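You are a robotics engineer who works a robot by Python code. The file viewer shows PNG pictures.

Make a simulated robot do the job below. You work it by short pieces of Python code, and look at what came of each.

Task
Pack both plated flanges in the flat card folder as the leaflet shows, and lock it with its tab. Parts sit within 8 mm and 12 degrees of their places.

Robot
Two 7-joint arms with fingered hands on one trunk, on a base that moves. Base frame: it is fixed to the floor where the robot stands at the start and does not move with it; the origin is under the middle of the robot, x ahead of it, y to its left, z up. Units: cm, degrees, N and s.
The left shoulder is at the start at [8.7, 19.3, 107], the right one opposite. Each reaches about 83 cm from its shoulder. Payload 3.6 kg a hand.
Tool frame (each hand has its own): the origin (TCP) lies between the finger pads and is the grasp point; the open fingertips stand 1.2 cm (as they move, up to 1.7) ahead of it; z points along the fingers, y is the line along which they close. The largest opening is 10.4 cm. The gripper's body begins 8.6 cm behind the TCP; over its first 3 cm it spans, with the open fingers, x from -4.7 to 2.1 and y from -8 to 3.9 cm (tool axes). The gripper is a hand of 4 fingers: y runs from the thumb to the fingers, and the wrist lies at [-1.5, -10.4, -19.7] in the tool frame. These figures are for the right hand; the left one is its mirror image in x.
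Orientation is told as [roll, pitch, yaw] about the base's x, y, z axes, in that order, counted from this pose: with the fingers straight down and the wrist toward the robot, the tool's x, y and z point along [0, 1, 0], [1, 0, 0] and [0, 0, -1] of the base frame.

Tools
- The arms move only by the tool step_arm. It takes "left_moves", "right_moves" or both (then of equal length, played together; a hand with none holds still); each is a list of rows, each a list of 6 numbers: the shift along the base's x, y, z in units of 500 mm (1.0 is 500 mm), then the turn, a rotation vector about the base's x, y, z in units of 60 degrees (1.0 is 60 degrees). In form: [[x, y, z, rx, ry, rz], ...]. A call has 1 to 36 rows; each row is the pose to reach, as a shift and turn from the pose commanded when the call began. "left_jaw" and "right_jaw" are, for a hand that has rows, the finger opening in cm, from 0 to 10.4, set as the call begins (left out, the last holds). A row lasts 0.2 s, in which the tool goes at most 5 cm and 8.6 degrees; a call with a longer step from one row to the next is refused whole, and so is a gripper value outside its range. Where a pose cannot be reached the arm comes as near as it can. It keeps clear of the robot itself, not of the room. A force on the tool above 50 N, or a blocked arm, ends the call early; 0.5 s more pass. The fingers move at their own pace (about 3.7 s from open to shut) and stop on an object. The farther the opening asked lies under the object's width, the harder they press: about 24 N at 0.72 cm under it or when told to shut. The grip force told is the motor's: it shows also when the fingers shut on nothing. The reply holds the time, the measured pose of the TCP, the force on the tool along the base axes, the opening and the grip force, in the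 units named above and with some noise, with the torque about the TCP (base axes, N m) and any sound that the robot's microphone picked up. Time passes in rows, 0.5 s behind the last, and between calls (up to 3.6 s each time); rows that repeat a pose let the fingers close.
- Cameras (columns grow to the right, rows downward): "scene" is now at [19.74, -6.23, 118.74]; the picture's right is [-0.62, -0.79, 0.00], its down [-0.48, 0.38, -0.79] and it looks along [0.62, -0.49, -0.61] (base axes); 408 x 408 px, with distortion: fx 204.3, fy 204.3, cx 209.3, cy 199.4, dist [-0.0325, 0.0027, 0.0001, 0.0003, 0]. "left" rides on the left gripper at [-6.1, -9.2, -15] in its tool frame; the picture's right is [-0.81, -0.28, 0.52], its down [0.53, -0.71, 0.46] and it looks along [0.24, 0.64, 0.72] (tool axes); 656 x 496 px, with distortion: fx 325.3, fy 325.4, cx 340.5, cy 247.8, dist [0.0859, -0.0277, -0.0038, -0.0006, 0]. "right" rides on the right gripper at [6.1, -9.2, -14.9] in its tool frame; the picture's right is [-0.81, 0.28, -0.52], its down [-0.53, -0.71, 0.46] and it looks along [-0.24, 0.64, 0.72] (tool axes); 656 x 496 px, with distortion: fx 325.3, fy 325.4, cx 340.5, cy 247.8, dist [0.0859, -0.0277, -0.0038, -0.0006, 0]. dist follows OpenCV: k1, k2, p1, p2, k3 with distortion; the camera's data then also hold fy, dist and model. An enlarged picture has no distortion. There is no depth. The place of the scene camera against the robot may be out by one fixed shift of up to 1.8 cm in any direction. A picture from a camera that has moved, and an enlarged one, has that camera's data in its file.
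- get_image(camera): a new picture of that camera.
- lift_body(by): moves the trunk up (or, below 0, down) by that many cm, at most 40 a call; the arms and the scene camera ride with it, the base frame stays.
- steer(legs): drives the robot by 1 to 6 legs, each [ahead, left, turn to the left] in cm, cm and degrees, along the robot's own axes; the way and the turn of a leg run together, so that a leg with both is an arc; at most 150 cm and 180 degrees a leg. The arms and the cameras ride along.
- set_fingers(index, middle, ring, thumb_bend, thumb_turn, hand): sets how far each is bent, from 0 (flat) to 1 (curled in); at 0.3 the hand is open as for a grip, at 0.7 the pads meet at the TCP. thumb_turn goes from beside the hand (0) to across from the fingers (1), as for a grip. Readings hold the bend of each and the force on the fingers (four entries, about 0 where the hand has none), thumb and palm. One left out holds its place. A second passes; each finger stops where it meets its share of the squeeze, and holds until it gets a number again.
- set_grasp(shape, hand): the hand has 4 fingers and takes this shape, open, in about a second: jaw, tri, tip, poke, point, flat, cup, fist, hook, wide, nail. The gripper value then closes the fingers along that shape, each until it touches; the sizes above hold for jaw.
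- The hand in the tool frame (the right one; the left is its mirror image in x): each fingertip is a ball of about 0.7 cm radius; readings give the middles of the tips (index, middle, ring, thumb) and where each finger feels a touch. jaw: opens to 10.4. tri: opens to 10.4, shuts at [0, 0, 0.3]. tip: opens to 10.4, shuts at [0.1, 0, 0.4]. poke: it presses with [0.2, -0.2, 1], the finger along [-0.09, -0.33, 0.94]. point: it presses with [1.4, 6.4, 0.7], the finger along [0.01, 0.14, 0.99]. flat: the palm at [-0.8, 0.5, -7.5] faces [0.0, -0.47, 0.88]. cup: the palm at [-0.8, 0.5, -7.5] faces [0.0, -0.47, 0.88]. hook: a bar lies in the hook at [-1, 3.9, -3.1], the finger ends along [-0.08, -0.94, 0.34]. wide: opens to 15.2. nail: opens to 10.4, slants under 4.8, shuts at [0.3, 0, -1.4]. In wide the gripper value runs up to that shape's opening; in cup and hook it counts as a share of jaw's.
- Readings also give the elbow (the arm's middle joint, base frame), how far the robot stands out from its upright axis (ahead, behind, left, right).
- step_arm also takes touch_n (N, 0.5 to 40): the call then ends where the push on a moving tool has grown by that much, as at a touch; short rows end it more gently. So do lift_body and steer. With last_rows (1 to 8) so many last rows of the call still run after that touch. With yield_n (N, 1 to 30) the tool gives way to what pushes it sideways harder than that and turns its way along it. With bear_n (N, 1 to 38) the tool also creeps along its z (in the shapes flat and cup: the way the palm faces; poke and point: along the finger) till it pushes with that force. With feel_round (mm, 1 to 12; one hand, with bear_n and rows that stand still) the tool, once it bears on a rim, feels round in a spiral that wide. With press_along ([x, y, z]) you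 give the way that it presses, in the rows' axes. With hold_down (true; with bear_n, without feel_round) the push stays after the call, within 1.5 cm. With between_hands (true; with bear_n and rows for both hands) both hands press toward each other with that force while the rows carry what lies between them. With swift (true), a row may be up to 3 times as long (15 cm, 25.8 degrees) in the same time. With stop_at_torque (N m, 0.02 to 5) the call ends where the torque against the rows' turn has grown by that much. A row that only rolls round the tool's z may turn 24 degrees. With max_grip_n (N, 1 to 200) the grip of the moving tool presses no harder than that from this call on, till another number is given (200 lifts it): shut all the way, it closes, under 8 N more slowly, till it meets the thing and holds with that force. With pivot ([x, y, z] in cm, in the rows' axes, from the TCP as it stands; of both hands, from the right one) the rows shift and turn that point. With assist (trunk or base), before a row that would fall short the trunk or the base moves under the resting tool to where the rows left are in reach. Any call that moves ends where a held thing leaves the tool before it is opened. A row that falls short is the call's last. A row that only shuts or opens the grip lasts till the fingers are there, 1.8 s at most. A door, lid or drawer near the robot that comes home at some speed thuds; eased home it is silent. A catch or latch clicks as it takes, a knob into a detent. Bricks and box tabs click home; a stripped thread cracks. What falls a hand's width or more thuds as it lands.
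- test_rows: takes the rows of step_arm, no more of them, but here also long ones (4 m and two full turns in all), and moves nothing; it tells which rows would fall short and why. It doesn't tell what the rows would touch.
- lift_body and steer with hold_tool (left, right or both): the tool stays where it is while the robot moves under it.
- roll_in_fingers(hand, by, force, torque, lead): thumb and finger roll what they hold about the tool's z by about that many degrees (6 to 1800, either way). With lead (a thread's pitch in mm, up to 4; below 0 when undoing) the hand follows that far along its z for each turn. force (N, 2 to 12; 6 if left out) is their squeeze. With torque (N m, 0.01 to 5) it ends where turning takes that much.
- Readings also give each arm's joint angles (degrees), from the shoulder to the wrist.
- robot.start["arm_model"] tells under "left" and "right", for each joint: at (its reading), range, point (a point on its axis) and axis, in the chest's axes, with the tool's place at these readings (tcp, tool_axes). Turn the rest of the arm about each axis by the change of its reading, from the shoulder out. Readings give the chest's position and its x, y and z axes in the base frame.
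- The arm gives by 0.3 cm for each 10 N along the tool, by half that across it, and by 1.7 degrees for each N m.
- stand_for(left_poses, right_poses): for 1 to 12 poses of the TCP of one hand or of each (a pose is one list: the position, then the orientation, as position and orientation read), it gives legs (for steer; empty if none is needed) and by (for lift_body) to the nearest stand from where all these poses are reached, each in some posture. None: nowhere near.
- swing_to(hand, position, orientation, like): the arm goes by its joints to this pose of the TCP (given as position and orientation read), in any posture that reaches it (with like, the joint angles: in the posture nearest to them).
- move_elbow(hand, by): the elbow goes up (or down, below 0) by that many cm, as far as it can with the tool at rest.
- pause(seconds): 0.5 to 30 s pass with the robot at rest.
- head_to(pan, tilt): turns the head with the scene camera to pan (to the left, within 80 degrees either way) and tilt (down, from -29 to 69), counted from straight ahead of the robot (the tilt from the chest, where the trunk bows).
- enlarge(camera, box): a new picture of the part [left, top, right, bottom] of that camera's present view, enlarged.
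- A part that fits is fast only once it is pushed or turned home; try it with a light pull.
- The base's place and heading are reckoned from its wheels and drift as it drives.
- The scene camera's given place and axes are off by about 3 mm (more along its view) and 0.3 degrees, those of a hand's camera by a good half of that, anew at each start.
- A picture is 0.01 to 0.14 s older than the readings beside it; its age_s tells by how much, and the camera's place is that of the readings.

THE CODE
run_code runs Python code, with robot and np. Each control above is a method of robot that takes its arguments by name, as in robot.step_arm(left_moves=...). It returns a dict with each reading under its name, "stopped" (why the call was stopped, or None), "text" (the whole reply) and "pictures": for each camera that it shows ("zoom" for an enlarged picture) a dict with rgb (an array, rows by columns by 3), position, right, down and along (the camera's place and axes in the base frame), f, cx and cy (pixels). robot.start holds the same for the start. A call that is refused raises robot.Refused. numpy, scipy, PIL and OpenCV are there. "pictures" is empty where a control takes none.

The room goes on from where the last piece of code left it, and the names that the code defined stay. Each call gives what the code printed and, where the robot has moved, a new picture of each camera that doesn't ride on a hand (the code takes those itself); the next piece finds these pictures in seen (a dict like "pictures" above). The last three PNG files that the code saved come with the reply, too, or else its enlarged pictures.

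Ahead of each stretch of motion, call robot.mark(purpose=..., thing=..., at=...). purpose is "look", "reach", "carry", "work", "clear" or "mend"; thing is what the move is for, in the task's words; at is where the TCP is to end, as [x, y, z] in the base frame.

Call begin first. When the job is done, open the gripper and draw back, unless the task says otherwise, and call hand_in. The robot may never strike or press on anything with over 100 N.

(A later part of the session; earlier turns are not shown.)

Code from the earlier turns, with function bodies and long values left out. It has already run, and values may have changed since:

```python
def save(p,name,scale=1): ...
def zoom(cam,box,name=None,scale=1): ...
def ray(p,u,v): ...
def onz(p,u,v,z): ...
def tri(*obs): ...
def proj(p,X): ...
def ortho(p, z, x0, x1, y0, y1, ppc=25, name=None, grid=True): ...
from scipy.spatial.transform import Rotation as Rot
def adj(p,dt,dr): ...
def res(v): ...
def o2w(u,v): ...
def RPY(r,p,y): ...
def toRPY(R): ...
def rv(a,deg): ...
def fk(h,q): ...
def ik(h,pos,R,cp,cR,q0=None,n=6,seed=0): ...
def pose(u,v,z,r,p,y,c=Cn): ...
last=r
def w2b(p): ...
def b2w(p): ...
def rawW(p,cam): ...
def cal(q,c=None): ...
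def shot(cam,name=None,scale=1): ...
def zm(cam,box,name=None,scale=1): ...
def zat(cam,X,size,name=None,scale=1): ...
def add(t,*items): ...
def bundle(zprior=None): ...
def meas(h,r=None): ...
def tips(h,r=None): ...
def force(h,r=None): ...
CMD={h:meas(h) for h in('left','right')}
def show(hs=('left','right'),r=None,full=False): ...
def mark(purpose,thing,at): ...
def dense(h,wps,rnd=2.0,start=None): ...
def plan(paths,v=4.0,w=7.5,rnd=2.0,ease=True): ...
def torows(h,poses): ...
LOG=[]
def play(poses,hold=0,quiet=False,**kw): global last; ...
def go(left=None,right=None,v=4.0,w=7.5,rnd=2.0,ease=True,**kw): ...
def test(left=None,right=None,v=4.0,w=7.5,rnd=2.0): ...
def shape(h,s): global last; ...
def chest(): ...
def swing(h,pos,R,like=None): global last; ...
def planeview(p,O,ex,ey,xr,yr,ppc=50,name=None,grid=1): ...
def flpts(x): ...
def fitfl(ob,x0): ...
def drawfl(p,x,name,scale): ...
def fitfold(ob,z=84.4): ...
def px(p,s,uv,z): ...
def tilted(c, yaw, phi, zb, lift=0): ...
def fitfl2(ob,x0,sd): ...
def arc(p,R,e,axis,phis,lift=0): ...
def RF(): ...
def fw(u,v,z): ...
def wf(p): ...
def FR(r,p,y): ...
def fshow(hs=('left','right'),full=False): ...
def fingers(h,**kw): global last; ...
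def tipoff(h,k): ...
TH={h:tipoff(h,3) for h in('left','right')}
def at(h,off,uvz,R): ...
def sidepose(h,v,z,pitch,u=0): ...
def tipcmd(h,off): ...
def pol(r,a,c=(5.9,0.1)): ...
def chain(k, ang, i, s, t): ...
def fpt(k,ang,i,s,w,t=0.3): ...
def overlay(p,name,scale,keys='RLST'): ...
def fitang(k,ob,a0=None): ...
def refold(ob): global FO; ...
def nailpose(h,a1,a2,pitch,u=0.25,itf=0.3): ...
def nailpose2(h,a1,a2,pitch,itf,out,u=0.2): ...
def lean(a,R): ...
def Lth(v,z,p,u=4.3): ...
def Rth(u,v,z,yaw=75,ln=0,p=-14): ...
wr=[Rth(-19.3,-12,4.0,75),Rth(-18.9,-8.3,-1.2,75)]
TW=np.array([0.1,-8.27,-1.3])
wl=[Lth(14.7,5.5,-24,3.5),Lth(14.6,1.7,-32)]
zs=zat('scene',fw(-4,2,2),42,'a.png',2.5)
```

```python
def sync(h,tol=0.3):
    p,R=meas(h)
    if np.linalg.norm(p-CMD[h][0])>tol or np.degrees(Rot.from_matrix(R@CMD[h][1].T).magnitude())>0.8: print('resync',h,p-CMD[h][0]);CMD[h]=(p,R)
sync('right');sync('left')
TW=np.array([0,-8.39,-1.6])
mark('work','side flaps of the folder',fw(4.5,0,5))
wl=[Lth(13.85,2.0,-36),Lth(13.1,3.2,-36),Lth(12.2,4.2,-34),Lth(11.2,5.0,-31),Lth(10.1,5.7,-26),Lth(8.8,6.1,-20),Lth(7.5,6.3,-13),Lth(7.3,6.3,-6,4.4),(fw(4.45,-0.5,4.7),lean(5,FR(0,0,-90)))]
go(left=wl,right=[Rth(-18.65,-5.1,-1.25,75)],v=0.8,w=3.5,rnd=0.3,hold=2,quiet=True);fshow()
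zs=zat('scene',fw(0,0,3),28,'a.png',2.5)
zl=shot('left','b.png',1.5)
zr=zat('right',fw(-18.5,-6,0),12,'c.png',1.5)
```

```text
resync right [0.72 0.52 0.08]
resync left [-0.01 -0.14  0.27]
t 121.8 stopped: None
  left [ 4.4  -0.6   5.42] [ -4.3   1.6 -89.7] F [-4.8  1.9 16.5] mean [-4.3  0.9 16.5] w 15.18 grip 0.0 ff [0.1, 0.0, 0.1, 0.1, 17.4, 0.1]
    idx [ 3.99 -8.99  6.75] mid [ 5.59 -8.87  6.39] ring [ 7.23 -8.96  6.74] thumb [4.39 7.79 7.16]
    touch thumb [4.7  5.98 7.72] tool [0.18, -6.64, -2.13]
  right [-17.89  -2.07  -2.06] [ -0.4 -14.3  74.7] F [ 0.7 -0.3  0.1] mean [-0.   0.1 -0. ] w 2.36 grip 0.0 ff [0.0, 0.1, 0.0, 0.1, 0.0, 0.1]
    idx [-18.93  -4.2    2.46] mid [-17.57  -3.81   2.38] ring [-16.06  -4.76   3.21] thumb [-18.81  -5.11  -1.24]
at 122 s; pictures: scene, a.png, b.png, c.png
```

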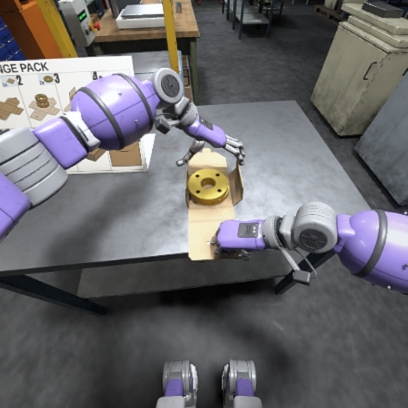

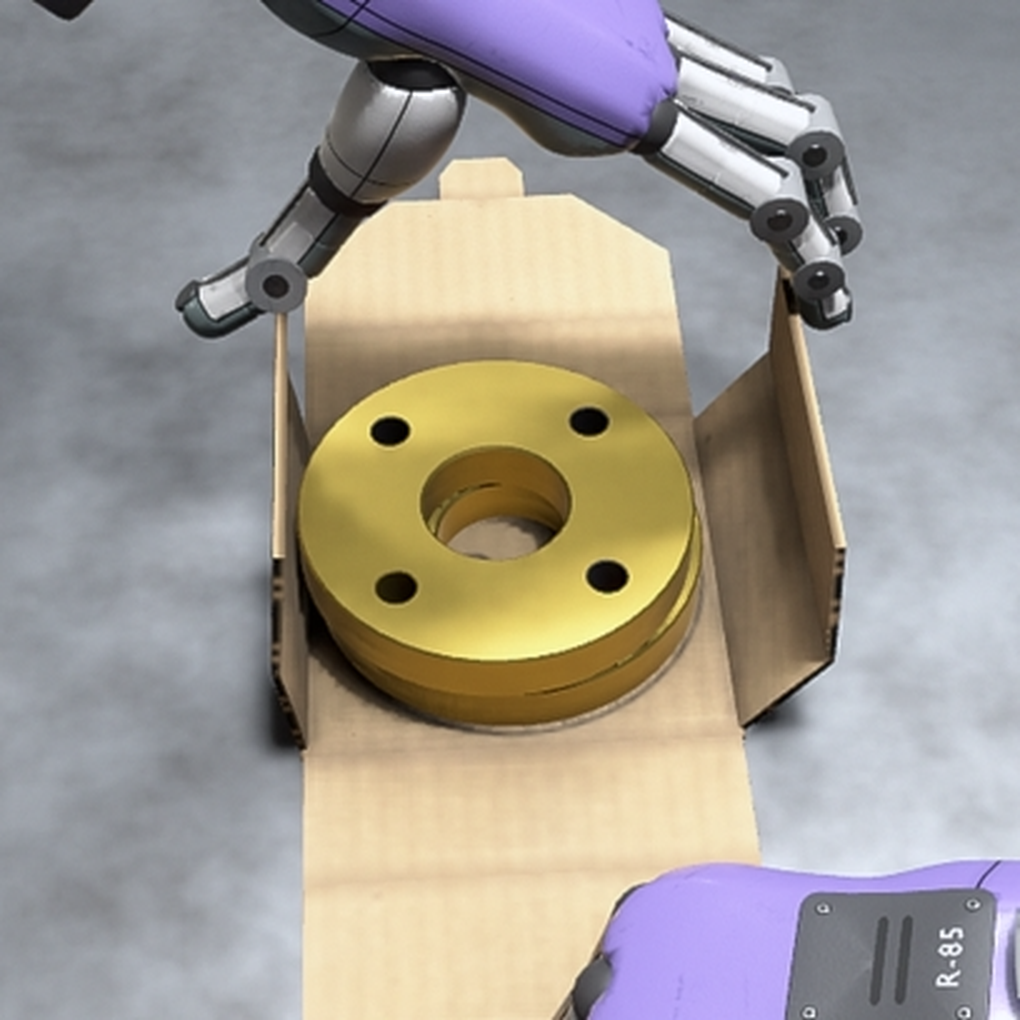

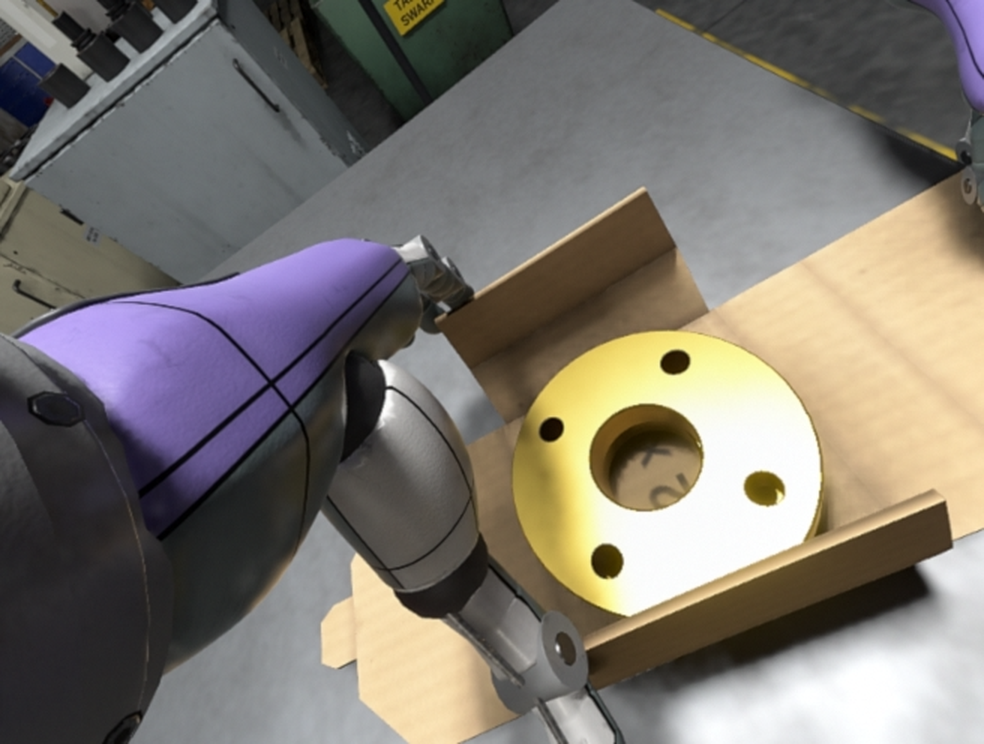

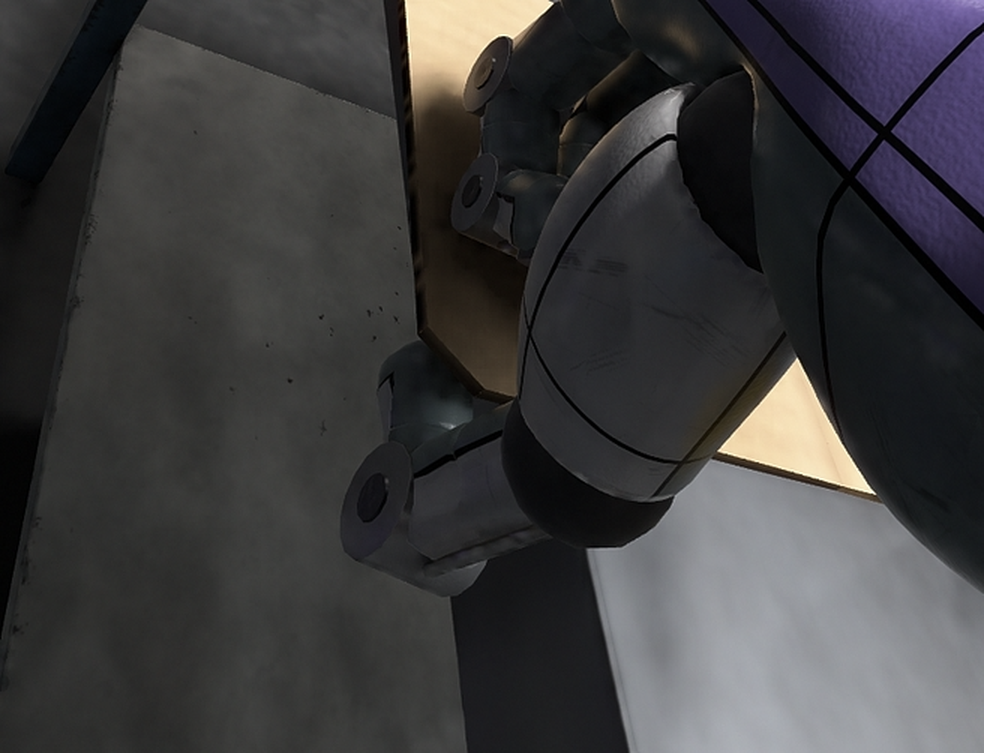

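```python
RH=lean(6,FR(0,0,-90))
zs_=[5.25,5.45,5.65,5.9,6.15,6.35,6.5,6.55,6.55,6.55,6.55];vs_=np.r_[np.linspace(-0.5,0,8),0,0,0]
play({'left':[(fw(4.4,v_,z_),RH) for v_,z_ in zip(vs_,zs_)]},left_jaw=9.0,quiet=True);fshow('left')
zs=zat('scene',fw(0,0,3),24,'a.png',2.5)
zl=shot('left','b.png',1.5)
```

```text
t 124.1 stopped: None
  left [4.34 0.01 6.65] [ -5.8   0.2 -90.1] F [-0.1  1.4  1. ] mean [0.1 0.2 0.4] w 13.58 grip 4.8 ff [0.5, 0.0, 0.0, 0.0, 0.8, 0.1]
    idx [ 3.74 -6.28  6.71] mid [ 5.36 -6.55  6.5 ] ring [ 7.05 -6.12  6.44] thumb [4.44 7.84 7.75]
    touch idx [ 3.74 -5.67  6.38] tool [-0.57, 5.68, 0.31]
    touch thumb [4.41 6.55 7.75] tool [-0.05, -6.55, -1.08]
at 124 s; pictures: scene, a.png, b.png
```

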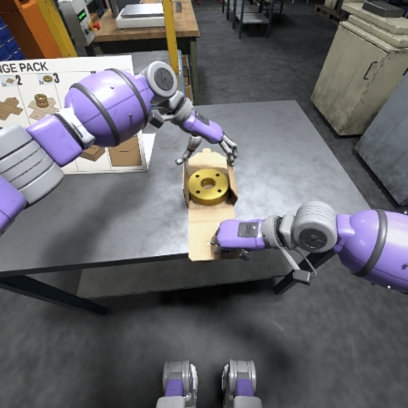

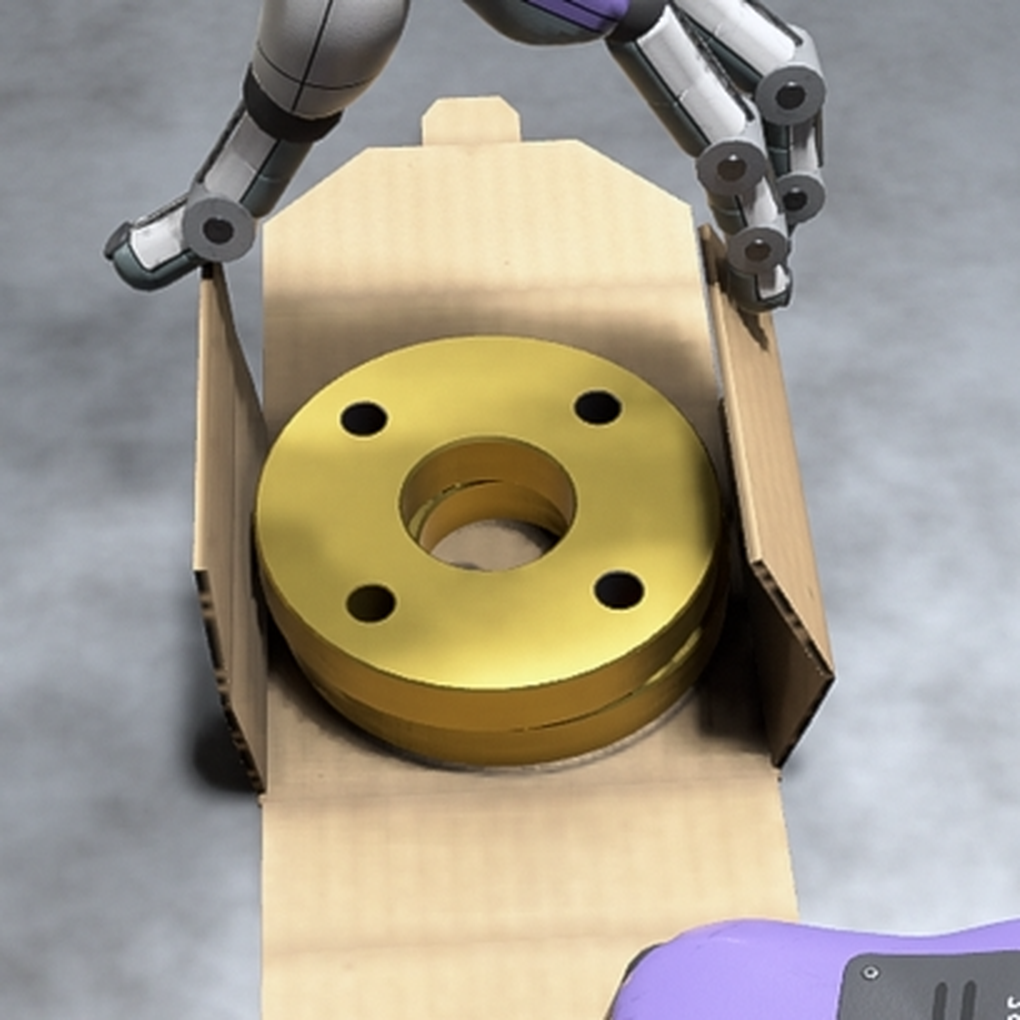

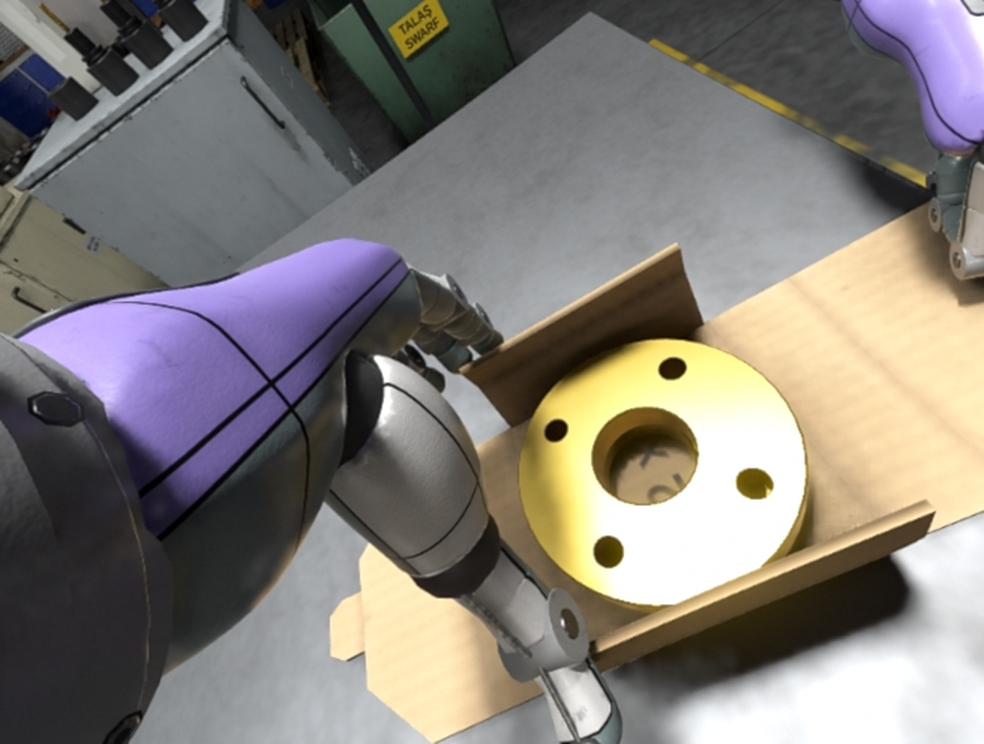

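```python
play({'left':[(fw(4.4,-0.1,z_),RH) for z_ in [6.4,6.35,6.35,6.4,6.45,6.5,6.5]]},left_jaw=8.5,quiet=True);fshow('left',True)
zs=zat('scene',fw(0,0,3),24,'a.png',2.5)
```

```text
t 125.7 stopped: None
  left [ 4.3  -0.11  6.41] [ -5.8   0.2 -90.1] F [0.4 1.4 2.7] mean None w 13.54 grip 5.2 ff [0.7, 0.0, 0.1, 0.0, 1.8, 0.0]
    idx [ 3.69 -6.4   6.47] mid [ 5.31 -6.67  6.26] ring [ 7.   -6.24  6.2 ] thumb [4.43 7.73 7.54]
    touch idx [ 3.64 -5.82  6.29] tool [-0.64, 5.71, 0.17]
    touch thumb [4.47 6.47 7.6 ] tool [0.05, -6.58, -1.18]
    q [93.5, 17.6, -69.4, 59.4, 97.8, -71.6, -51.8] wide [0.29, 0.27, 0.29, 0.0, 1.0] [[-0.6, 6.29, -0.02], [1.03, 6.56, 0.02], [2.72, 6.13, -0.09], [0.01, -7.84, -1.11]]
at 126 s; pictures: scene, a.png
```

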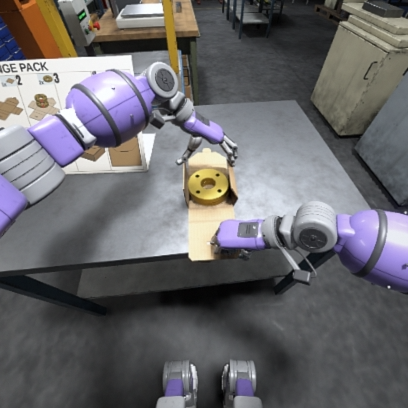

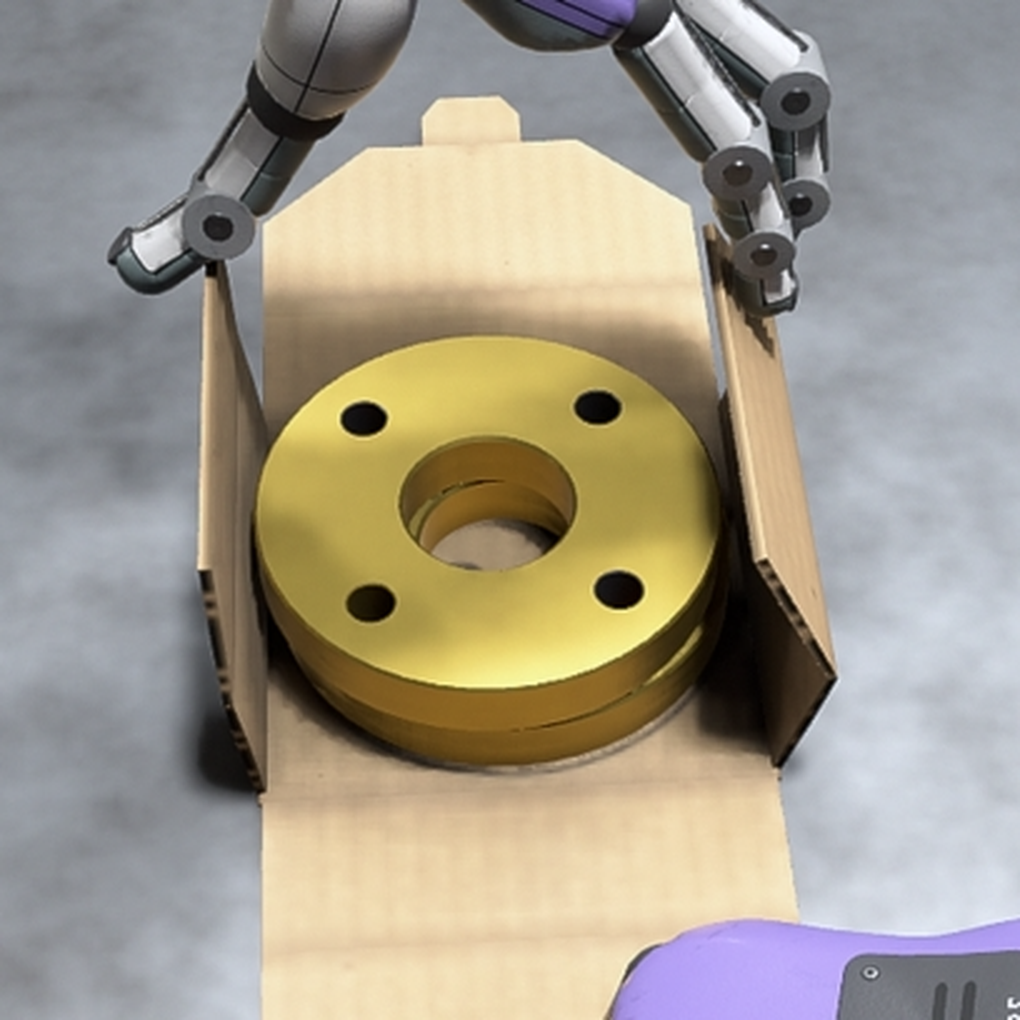

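```python
fingers('left',thumb_bend=0.33,index=0.35);fshow('left',True)
zs=zat('scene',fw(0,0,3),24,'a.png',2.5)
```

```text
t 126.9 stopped: None
  left [ 4.29 -0.1   6.37] [ -5.9   0.1 -90.1] F [-0.5  0.1  0.8] mean [-0.2  0.6  1.7] w 9.1 grip 0.5 ff [0.9, 0.1, 0.0, 0.1, 0.0, 0.0]
    idx [ 3.61 -5.9   6.26] mid [ 5.31 -6.66  6.23] ring [ 7.   -6.23  6.17] thumb [6.17 4.37 5.97]
    touch idx [ 3.63 -5.39  5.89] tool [-0.6, 5.29, 0.54]
    q [93.4, 17.6, -69.3, 59.4, 97.9, -71.5, -52.0] fingers [0.32, 0.27, 0.29, 0.35, 1.0] [[-0.66, 5.8, 0.17], [1.03, 6.56, 0.02], [2.72, 6.13, -0.09], [1.9, -4.47, 0.21]]
at 127 s; pictures: scene, a.png
```

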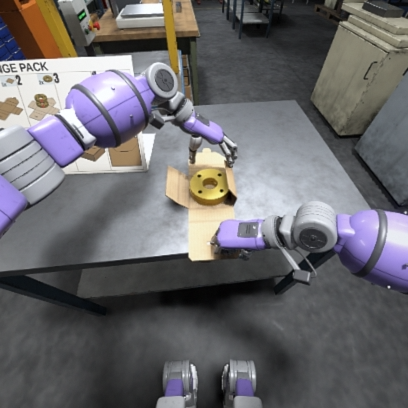

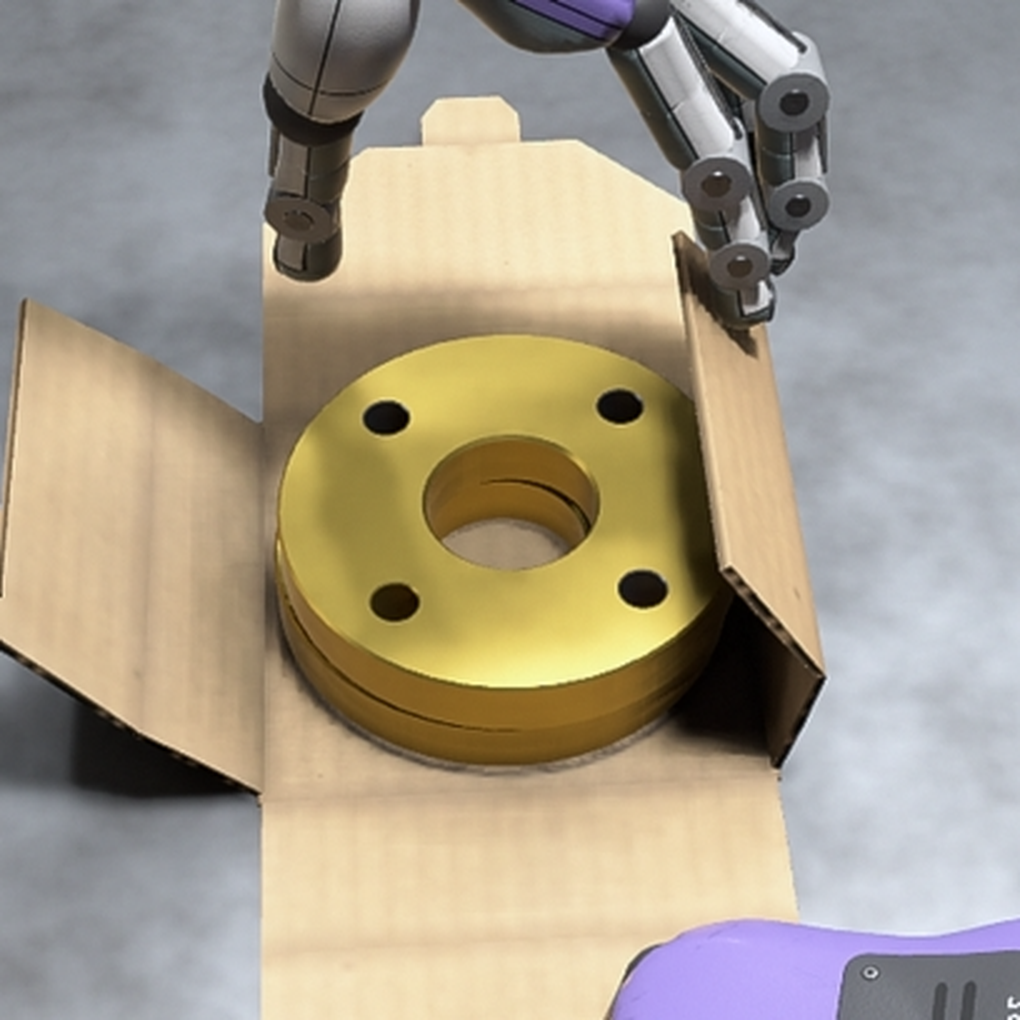

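```python
fitang('L',[(zs,2.5,(1,13.55,5.1,.3),(27,299)),(zs,2.5,(0,9.6,-5.7,.3),(137,728))],[45,3])
print(np.mean([wf(px(zs,2.5,uv,87.6)) for uv in [(386,417),(620,406),(643,589),(395,601)]],0))
mark('mend','left side flap',fw(4.2,8,6))
fingers('left',thumb_bend=0.4,thumb_turn=0.97,index=0.08,middle=0.05,ring=0.05);fshow('left',True)
zs=zat('scene',fw(0,0,3),28,'a.png',2.5)
```

```text
L [45.   2.5] rms px 3.7
[ 0.08 -0.14  3.5 ]
t 128.2 stopped: None
  left [ 4.28 -0.01  6.39] [ -5.9   0.2 -90.1] F [ 0.4 -0.6 -0.2] mean [ 0.  -0.3  0.2] w 12.41 grip 0.0 ff [0.0, 0.0, 0.0, 0.0, 0.1, 0.0]
    idx [ 3.44 -8.64  8.01] mid [ 5.42 -9.05  7.03] ring [ 7.65 -9.3   7.84] thumb [3.91 5.23 6.14]
    q [93.4, 17.6, -69.3, 59.4, 97.8, -71.6, -51.9] fingers [0.1, 0.11, 0.05, 0.33, 1.0] [[-0.99, 8.63, -1.56], [1.08, 9.04, -0.79], [3.22, 9.28, -1.82], [-0.34, -5.24, 0.3]]
at 128 s; pictures: scene, a.png
```

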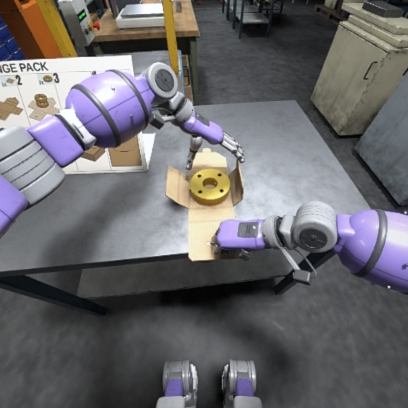

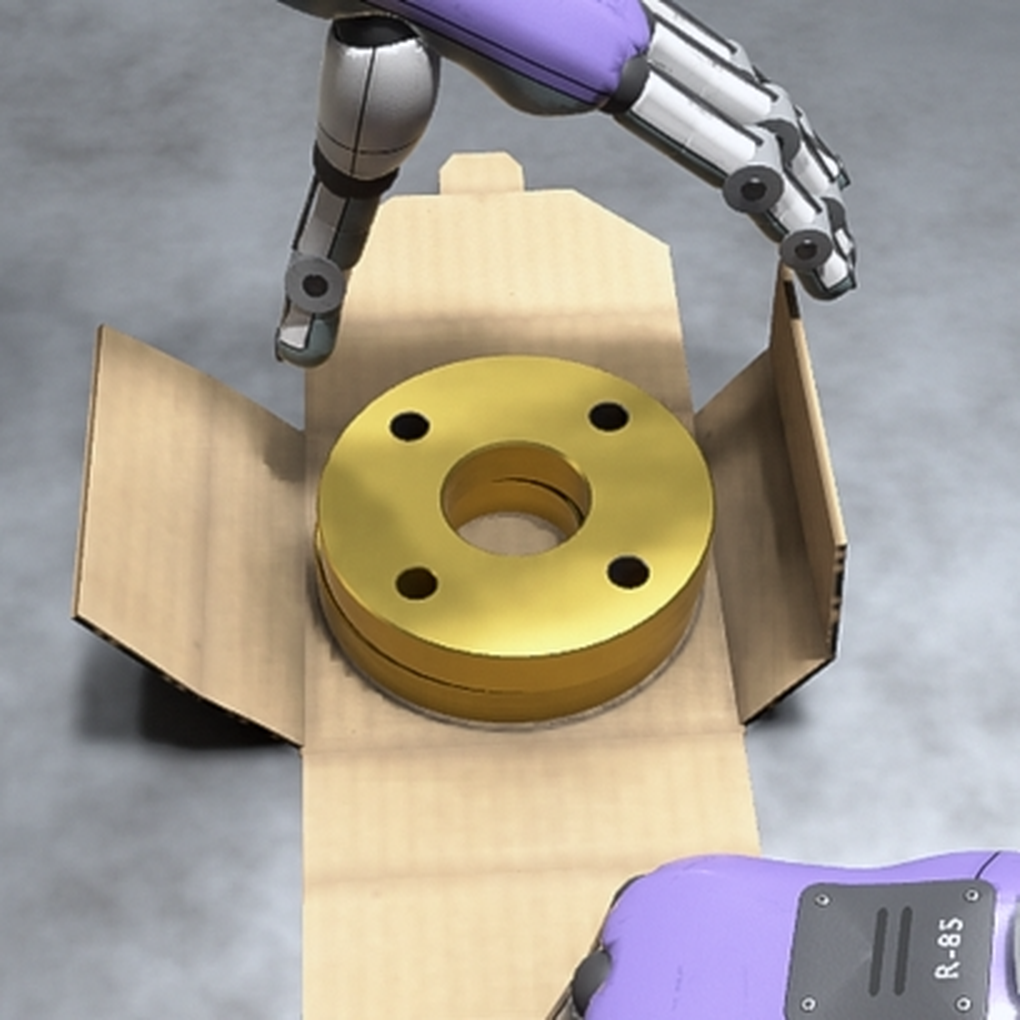

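```python
TW=tipoff('left',3)
def Lth(v,z,p,u=4.1): return at('left',TW,(u,v,z),lean(6,FR(0,p,-90)))
wl=[Lth(6.2,7.2,-8),Lth(11.5,7.5,-24),Lth(13.0,6.6,-28),Lth(12.8,4.4,-30)]
go(left=wl,v=1.8,w=6,rnd=0.5,quiet=True);fshow('left',True)
TW=tipoff('left',3)
mark('work','left side flap',fw(4.4,-2,6))
wl=[Lth(11.3,4.6,-30),Lth(10.1,5.2,-29),Lth(8.7,5.8,-27),Lth(7.0,6.3,-24),Lth(5.6,6.45,-21),Lth(4.4,6.1,-18),Lth(3.6,5.4,-14),Lth(3.2,4.62,-8)]
go(left=wl,v=0.7,w=4,rnd=0.3,hold=2,quiet=True);fshow('left',True)
zs=zat('scene',fw(0,0,3),26,'a.png',2.5)
zl=shot('left','b.png',1.5)
```

```text
t 130.5 stopped: None
  left [4.52 8.62 7.02] [ -6.9 -29.5 -86.5] F [ 0.4 -0.4 -0.3] mean None w 12.76 grip 0.1 ff [0.0, 0.0, 0.1, 0.1, 0.1, 0.1]
    idx [ 4.14  1.71 12.72] mid [ 6.26  0.63 12.93] ring [ 8.39  1.46 12.83] thumb [ 3.85 13.05  4.22]
    q [78.1, 30.9, -50.1, 57.8, 120.8, -73.2, -78.4] fingers [0.07, 0.05, 0.05, 0.32, 1.0] [[-0.99, 8.79, -1.47], [1.09, 9.94, -1.31], [3.22, 9.28, -1.82], [-0.37, -5.27, 0.28]]
t 135.0 stopped: None
  left [ 4.52 -1.93  5.82] [ -6.   -7.2 -89. ] F [-0.7  2.4  6.5] mean [-0.4  1.7  6.9] w 13.61 grip 3.4 ff [0.1, 0.0, 0.1, 0.0, 6.3, 0.0]
    idx [  3.84 -10.46   8.47] mid [  5.91 -11.61   8.25] ring [  8.07 -10.89   8.44] thumb [3.35 4.22 5.21]
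    touch thumb [3.23 4.   4.7 ] tool [-1.13, -6.04, 0.49]
    q [90.4, 17.1, -66.6, 57.9, 101.6, -67.4, -56.1] fingers [0.07, 0.05, 0.05, 0.32, 0.98] [[-0.99, 8.79, -1.47], [1.09, 9.94, -1.31], [3.22, 9.28, -1.82], [-1.07, -6.19, -0.06]]
at 135 s; pictures: scene, a.png, b.png
```

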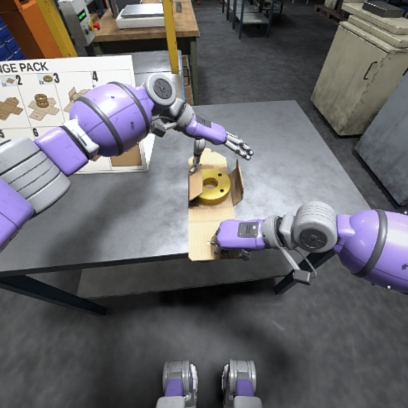

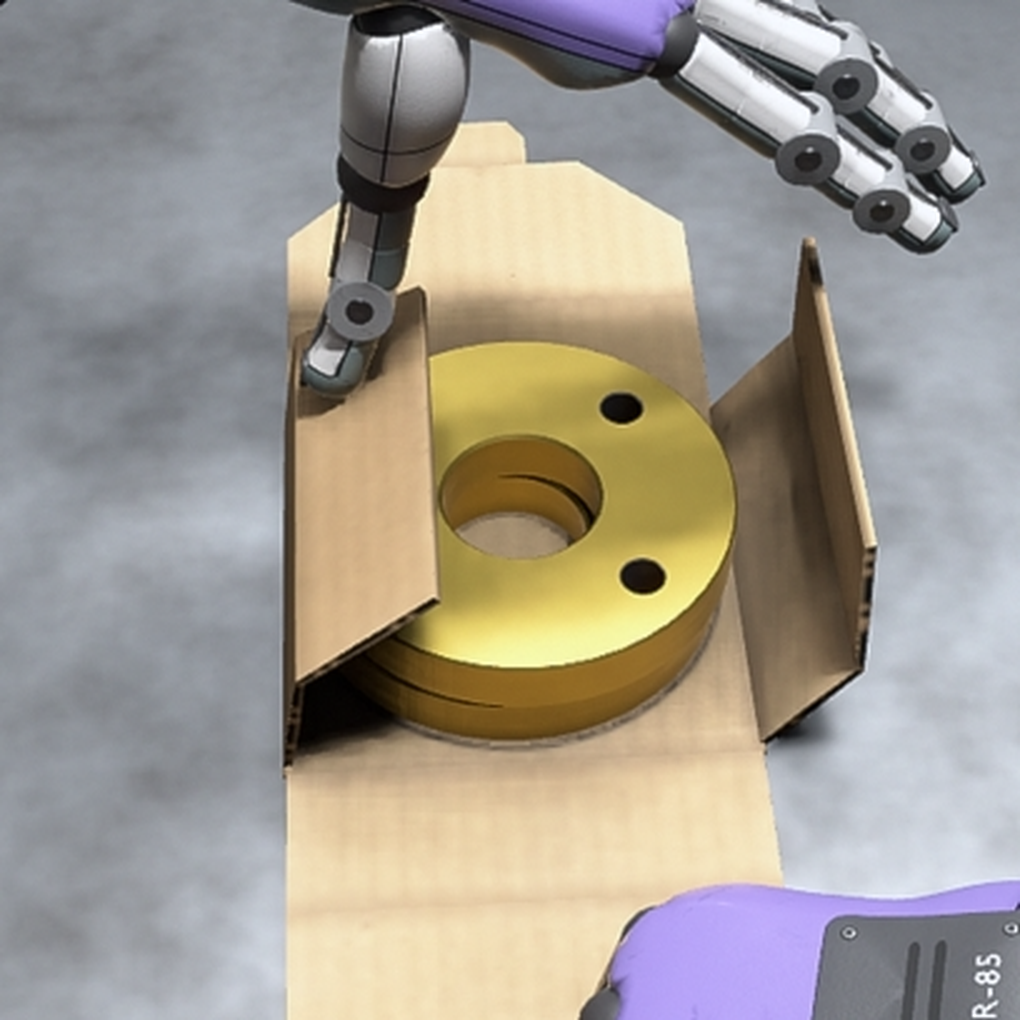

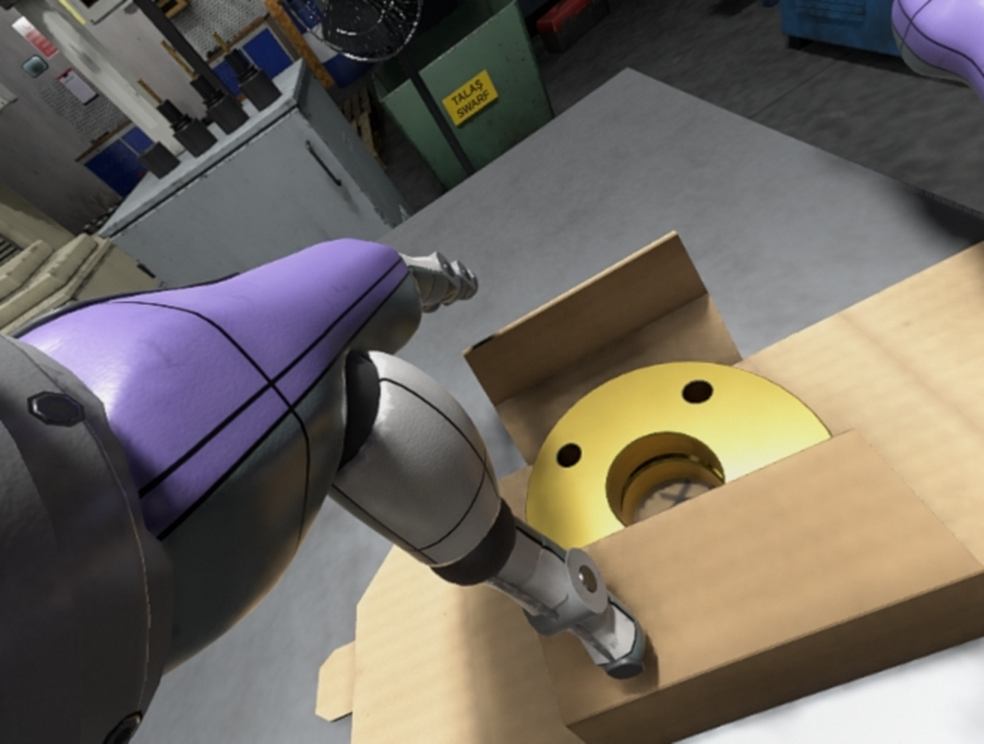

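```python
mark('work','side flaps of the folder',fw(4.7,-2,5))
go(left=[Lth(3.0,4.1,-7.5,4.4)],v=0.3,quiet=True);fshow('left')
fingers('left',index=0.66);fshow('left',True)
zs=zat('scene',fw(0,0,3),26,'a.png',2.5)
zl=shot('left','b.png',1.5)
```

```text
t 136.3 stopped: None
  left [ 4.79 -2.08  5.27] [ -6.2  -6.7 -89.2] F [-2.2  1.6  5.6] mean None w 13.51 grip 3.4 ff [0.1, 0.0, 0.0, 0.0, 6.2, 0.0]
    idx [  4.09 -10.64   7.85] mid [  6.15 -11.8    7.61] ring [  8.32 -11.08   7.8 ] thumb [3.43 3.98 4.63]
    touch thumb [3.38 3.85 4.29] tool [-1.28, -6.03, 0.42]
t 137.6 stopped: None
  left [ 4.79 -2.14  5.26] [ -6.1  -6.9 -89.2] F [-1.9  0.7  6.5] mean [-1.8  1.4  6.4] w 9.58 grip 3.1 ff [1.4, 0.0, 0.0, 0.0, 5.4, 0.0]
    idx [ 3.78 -7.01  5.52] mid [  6.15 -11.84   7.63] ring [  8.31 -11.12   7.83] thumb [3.42 3.97 4.71]
    touch idx [ 3.78 -6.49  5.15] tool [-1.0, 4.29, 0.74]
    touch thumb [3.33 3.85 4.16] tool [-1.32, -6.1, 0.51]
    q [90.4, 15.7, -66.6, 55.3, 101.5, -67.8, -57.5] fingers [0.37, 0.05, 0.05, 0.33, 0.98] [[-1.04, 4.85, 0.44], [1.09, 9.94, -1.31], [3.22, 9.28, -1.82], [-1.29, -6.15, -0.05]]
at 138 s; pictures: scene, a.png, b.png
```

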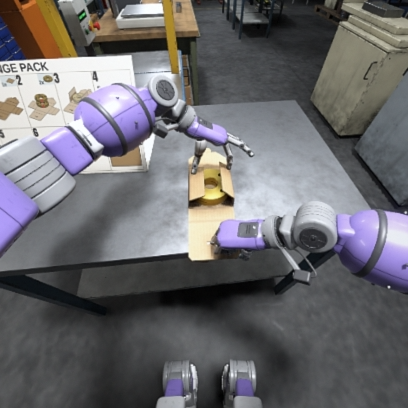

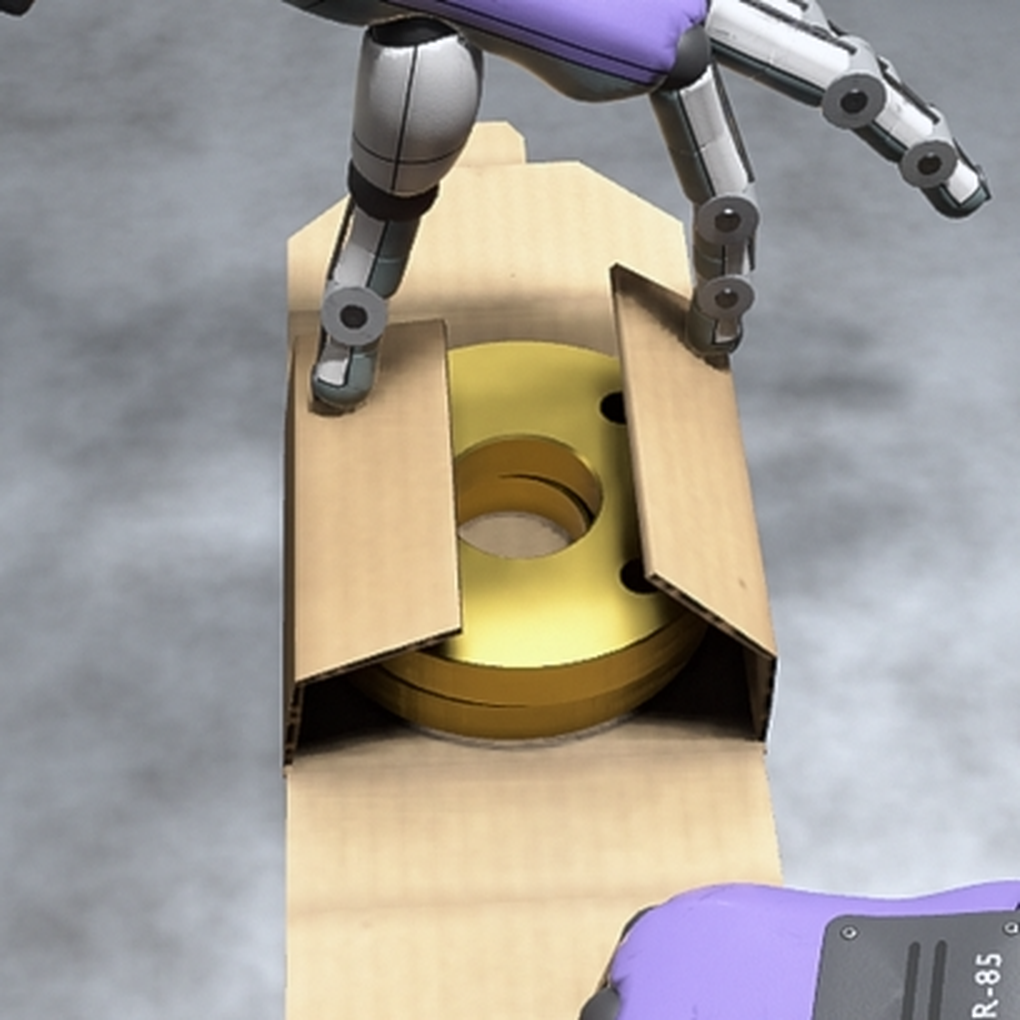

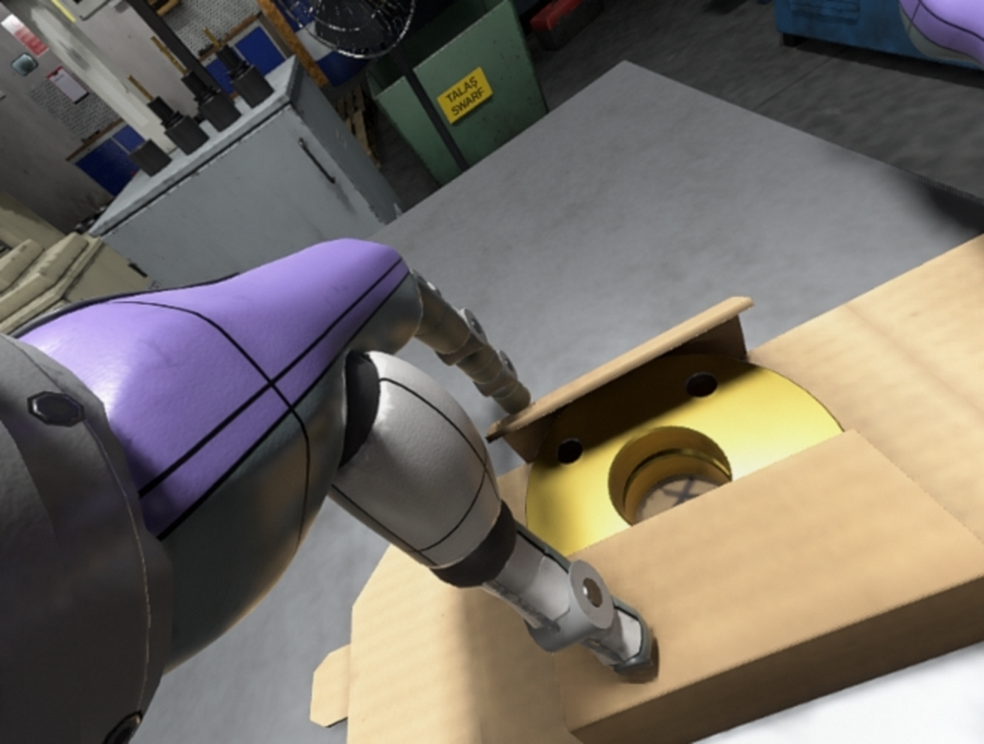

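```python
def wait(s):
    global last
    last=robot.pause(seconds=s);LOG.append(last)
wait(0.6);fshow('left',True)
zs=zat('scene',fw(0,0,3),26,'a.png',2.5)
zl=shot('left','b.png',1.5)
```

```text
t 138.6 stopped: None
  left [ 4.78 -2.3   5.34] [ -6.   -7.1 -89.2] F [-0.8 -0.3  6.8] mean [-2.1  0.   6.4] w 6.86 grip 4.1 ff [4.0, 0.0, 0.0, 0.0, 4.4, 0.0]
    idx [ 3.94 -4.37  5.12] mid [  6.14 -12.     7.75] ring [  8.3  -11.28   7.95] thumb [3.41 3.9  4.73]
    touch idx [ 4.21 -4.51  4.37] tool [-0.47, 2.06, 1.29]
    touch thumb [3.41 3.81 4.14] tool [-1.23, -6.23, 0.57]
    q [90.4, 15.6, -66.5, 55.3, 101.5, -67.7, -57.6] fingers [0.58, 0.05, 0.05, 0.07, 0.96] [[-0.82, 2.01, 0.56], [1.09, 9.94, -1.31], [3.22, 9.28, -1.82], [-1.29, -6.25, -0.03]]
at 139 s; pictures: scene, a.png, b.png
```

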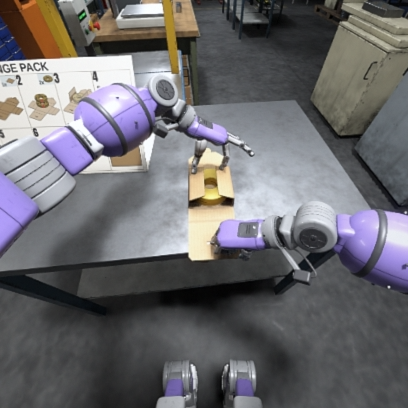

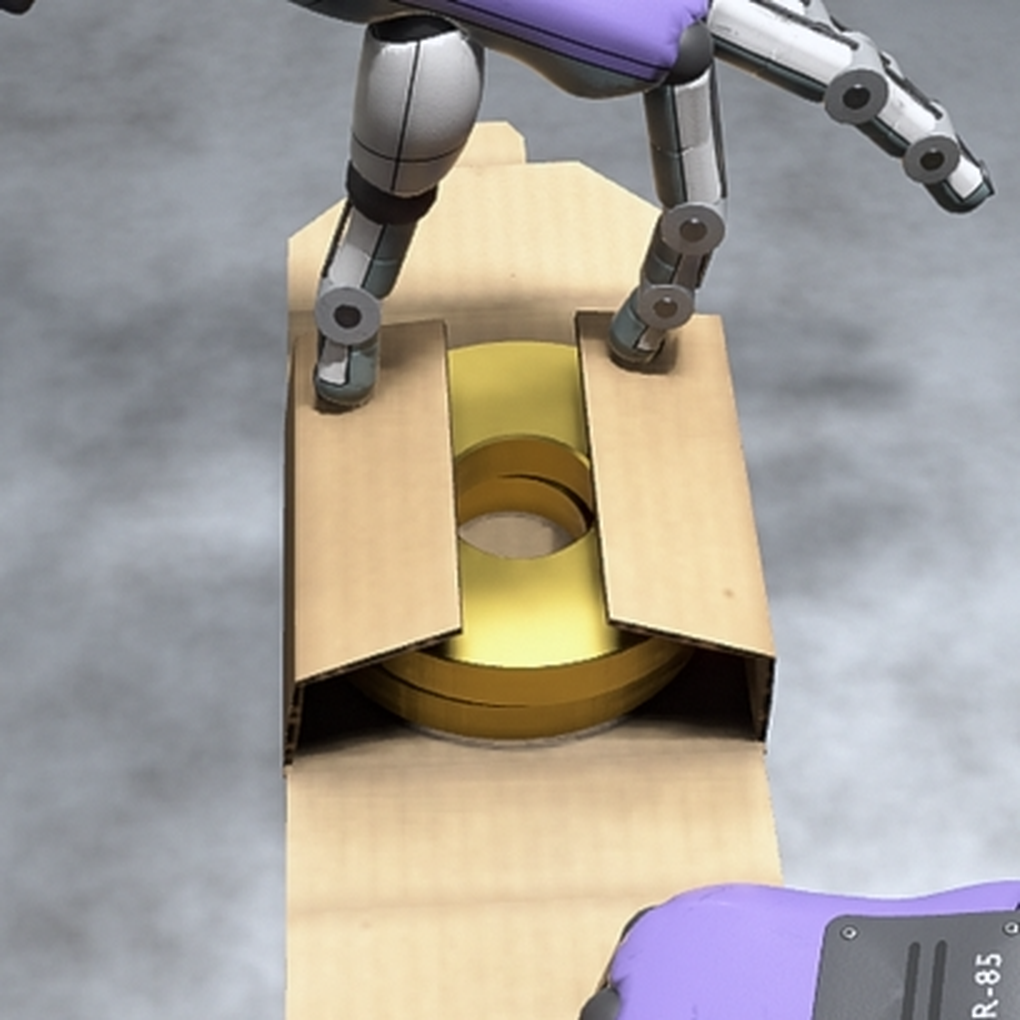

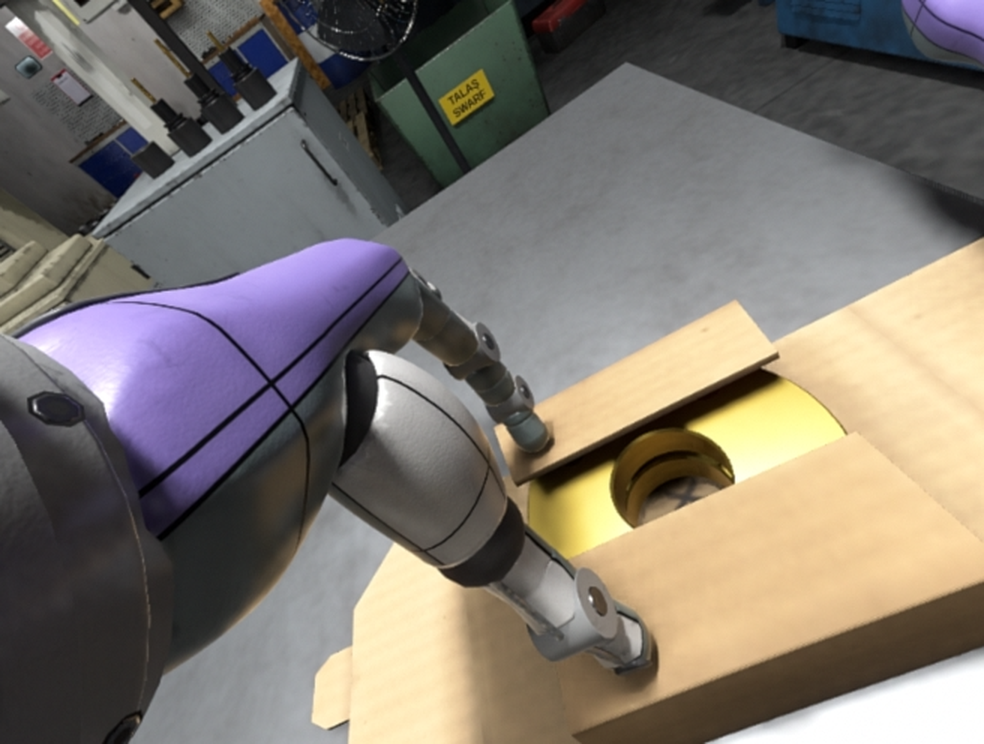

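```python
TH['right']=tipoff('right',3)
def slotpose(a1,a2,ln,v=-5.0,yaw=75,s=None,t=-0.72):
    s=18.75-0.78*np.radians(a1+a2-ln) if s is None else s
    r_,z_=chain('S',[a1,a2],1,s,t);return Rth(-r_,v,z_,yaw,ln)
wr=[slotpose(*a) for a in [(0,0,0),(8,6,-2),(20,9,-6),(35,10,-11),(50,10,-16),(65,10,-21),(80,10,-26)]]
wr2=[slotpose(*a) for a in [(91,12,-30,-4.8),(91,25,-34,-4.6),(91,40,-38,-4.5),(91,52,-40,-4.5),(91,62,-40,-4.5)]]
pL,RL=CMD['left'];wl=[(pL+[0,0,-0.55],rv(RL[:,0],1.3)@RL)]
test(right=wr+wr2,v=1.4,rnd=0.4)
cp,cR=chest()
for p_,R_ in (wr[3],wr[-1],wr2[-1]): print(wf(p_),wf(p_+R_@[-1.5,-10.4,-19.7]),wf(p_+R_@[6.1,-9.2,-14.9]),ik('right',p_,R_,cp,cR,np.array(last['right_joint angles']),n=1)[0][:3])
print('left cam',wf(pL+RL@[-6.1,-9.2,-15]))
```

```text
22 ['every row is in reach', 'right fingertips at the last pose, as now bent (base frame): [[48.5, -42.1, 94.6], [49.8, -42.1, 95.5], [49.9, -43.2, 97.0], [50.4, -44.0, 91.7]]']
[-14.48  -1.96   6.88] [-20.   -16.7   22.72] [-25.78 -12.49  17.15] (np.float64(0.00012268471785838455), np.float64(13.341463794125985), array([ 58.07,  53.79, -55.8 , 130.66,  64.02, -43.41, -21.25]))
[-6.31 -1.96 11.  ] [-15.74 -16.7   24.87] [-19.88 -12.49  17.99] (np.float64(5.234297065440282e-05), np.float64(20.179844999114323), array([ 62.74,  49.04, -52.18, 123.82,  62.69, -40.75, -31.12]))
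[ 0.46 -1.46  7.74] [-12.05 -16.2   18.91] [-14.4  -11.99  11.24] (np.float64(8.677250816564059e-05), np.float64(33.98210396810639), array([ 60.32,  42.62, -54.16, 110.02,  61.02, -27.04, -50.04]))
left cam [ 0.23  8.89 19.26]
at 139 s; pictures: scene
```

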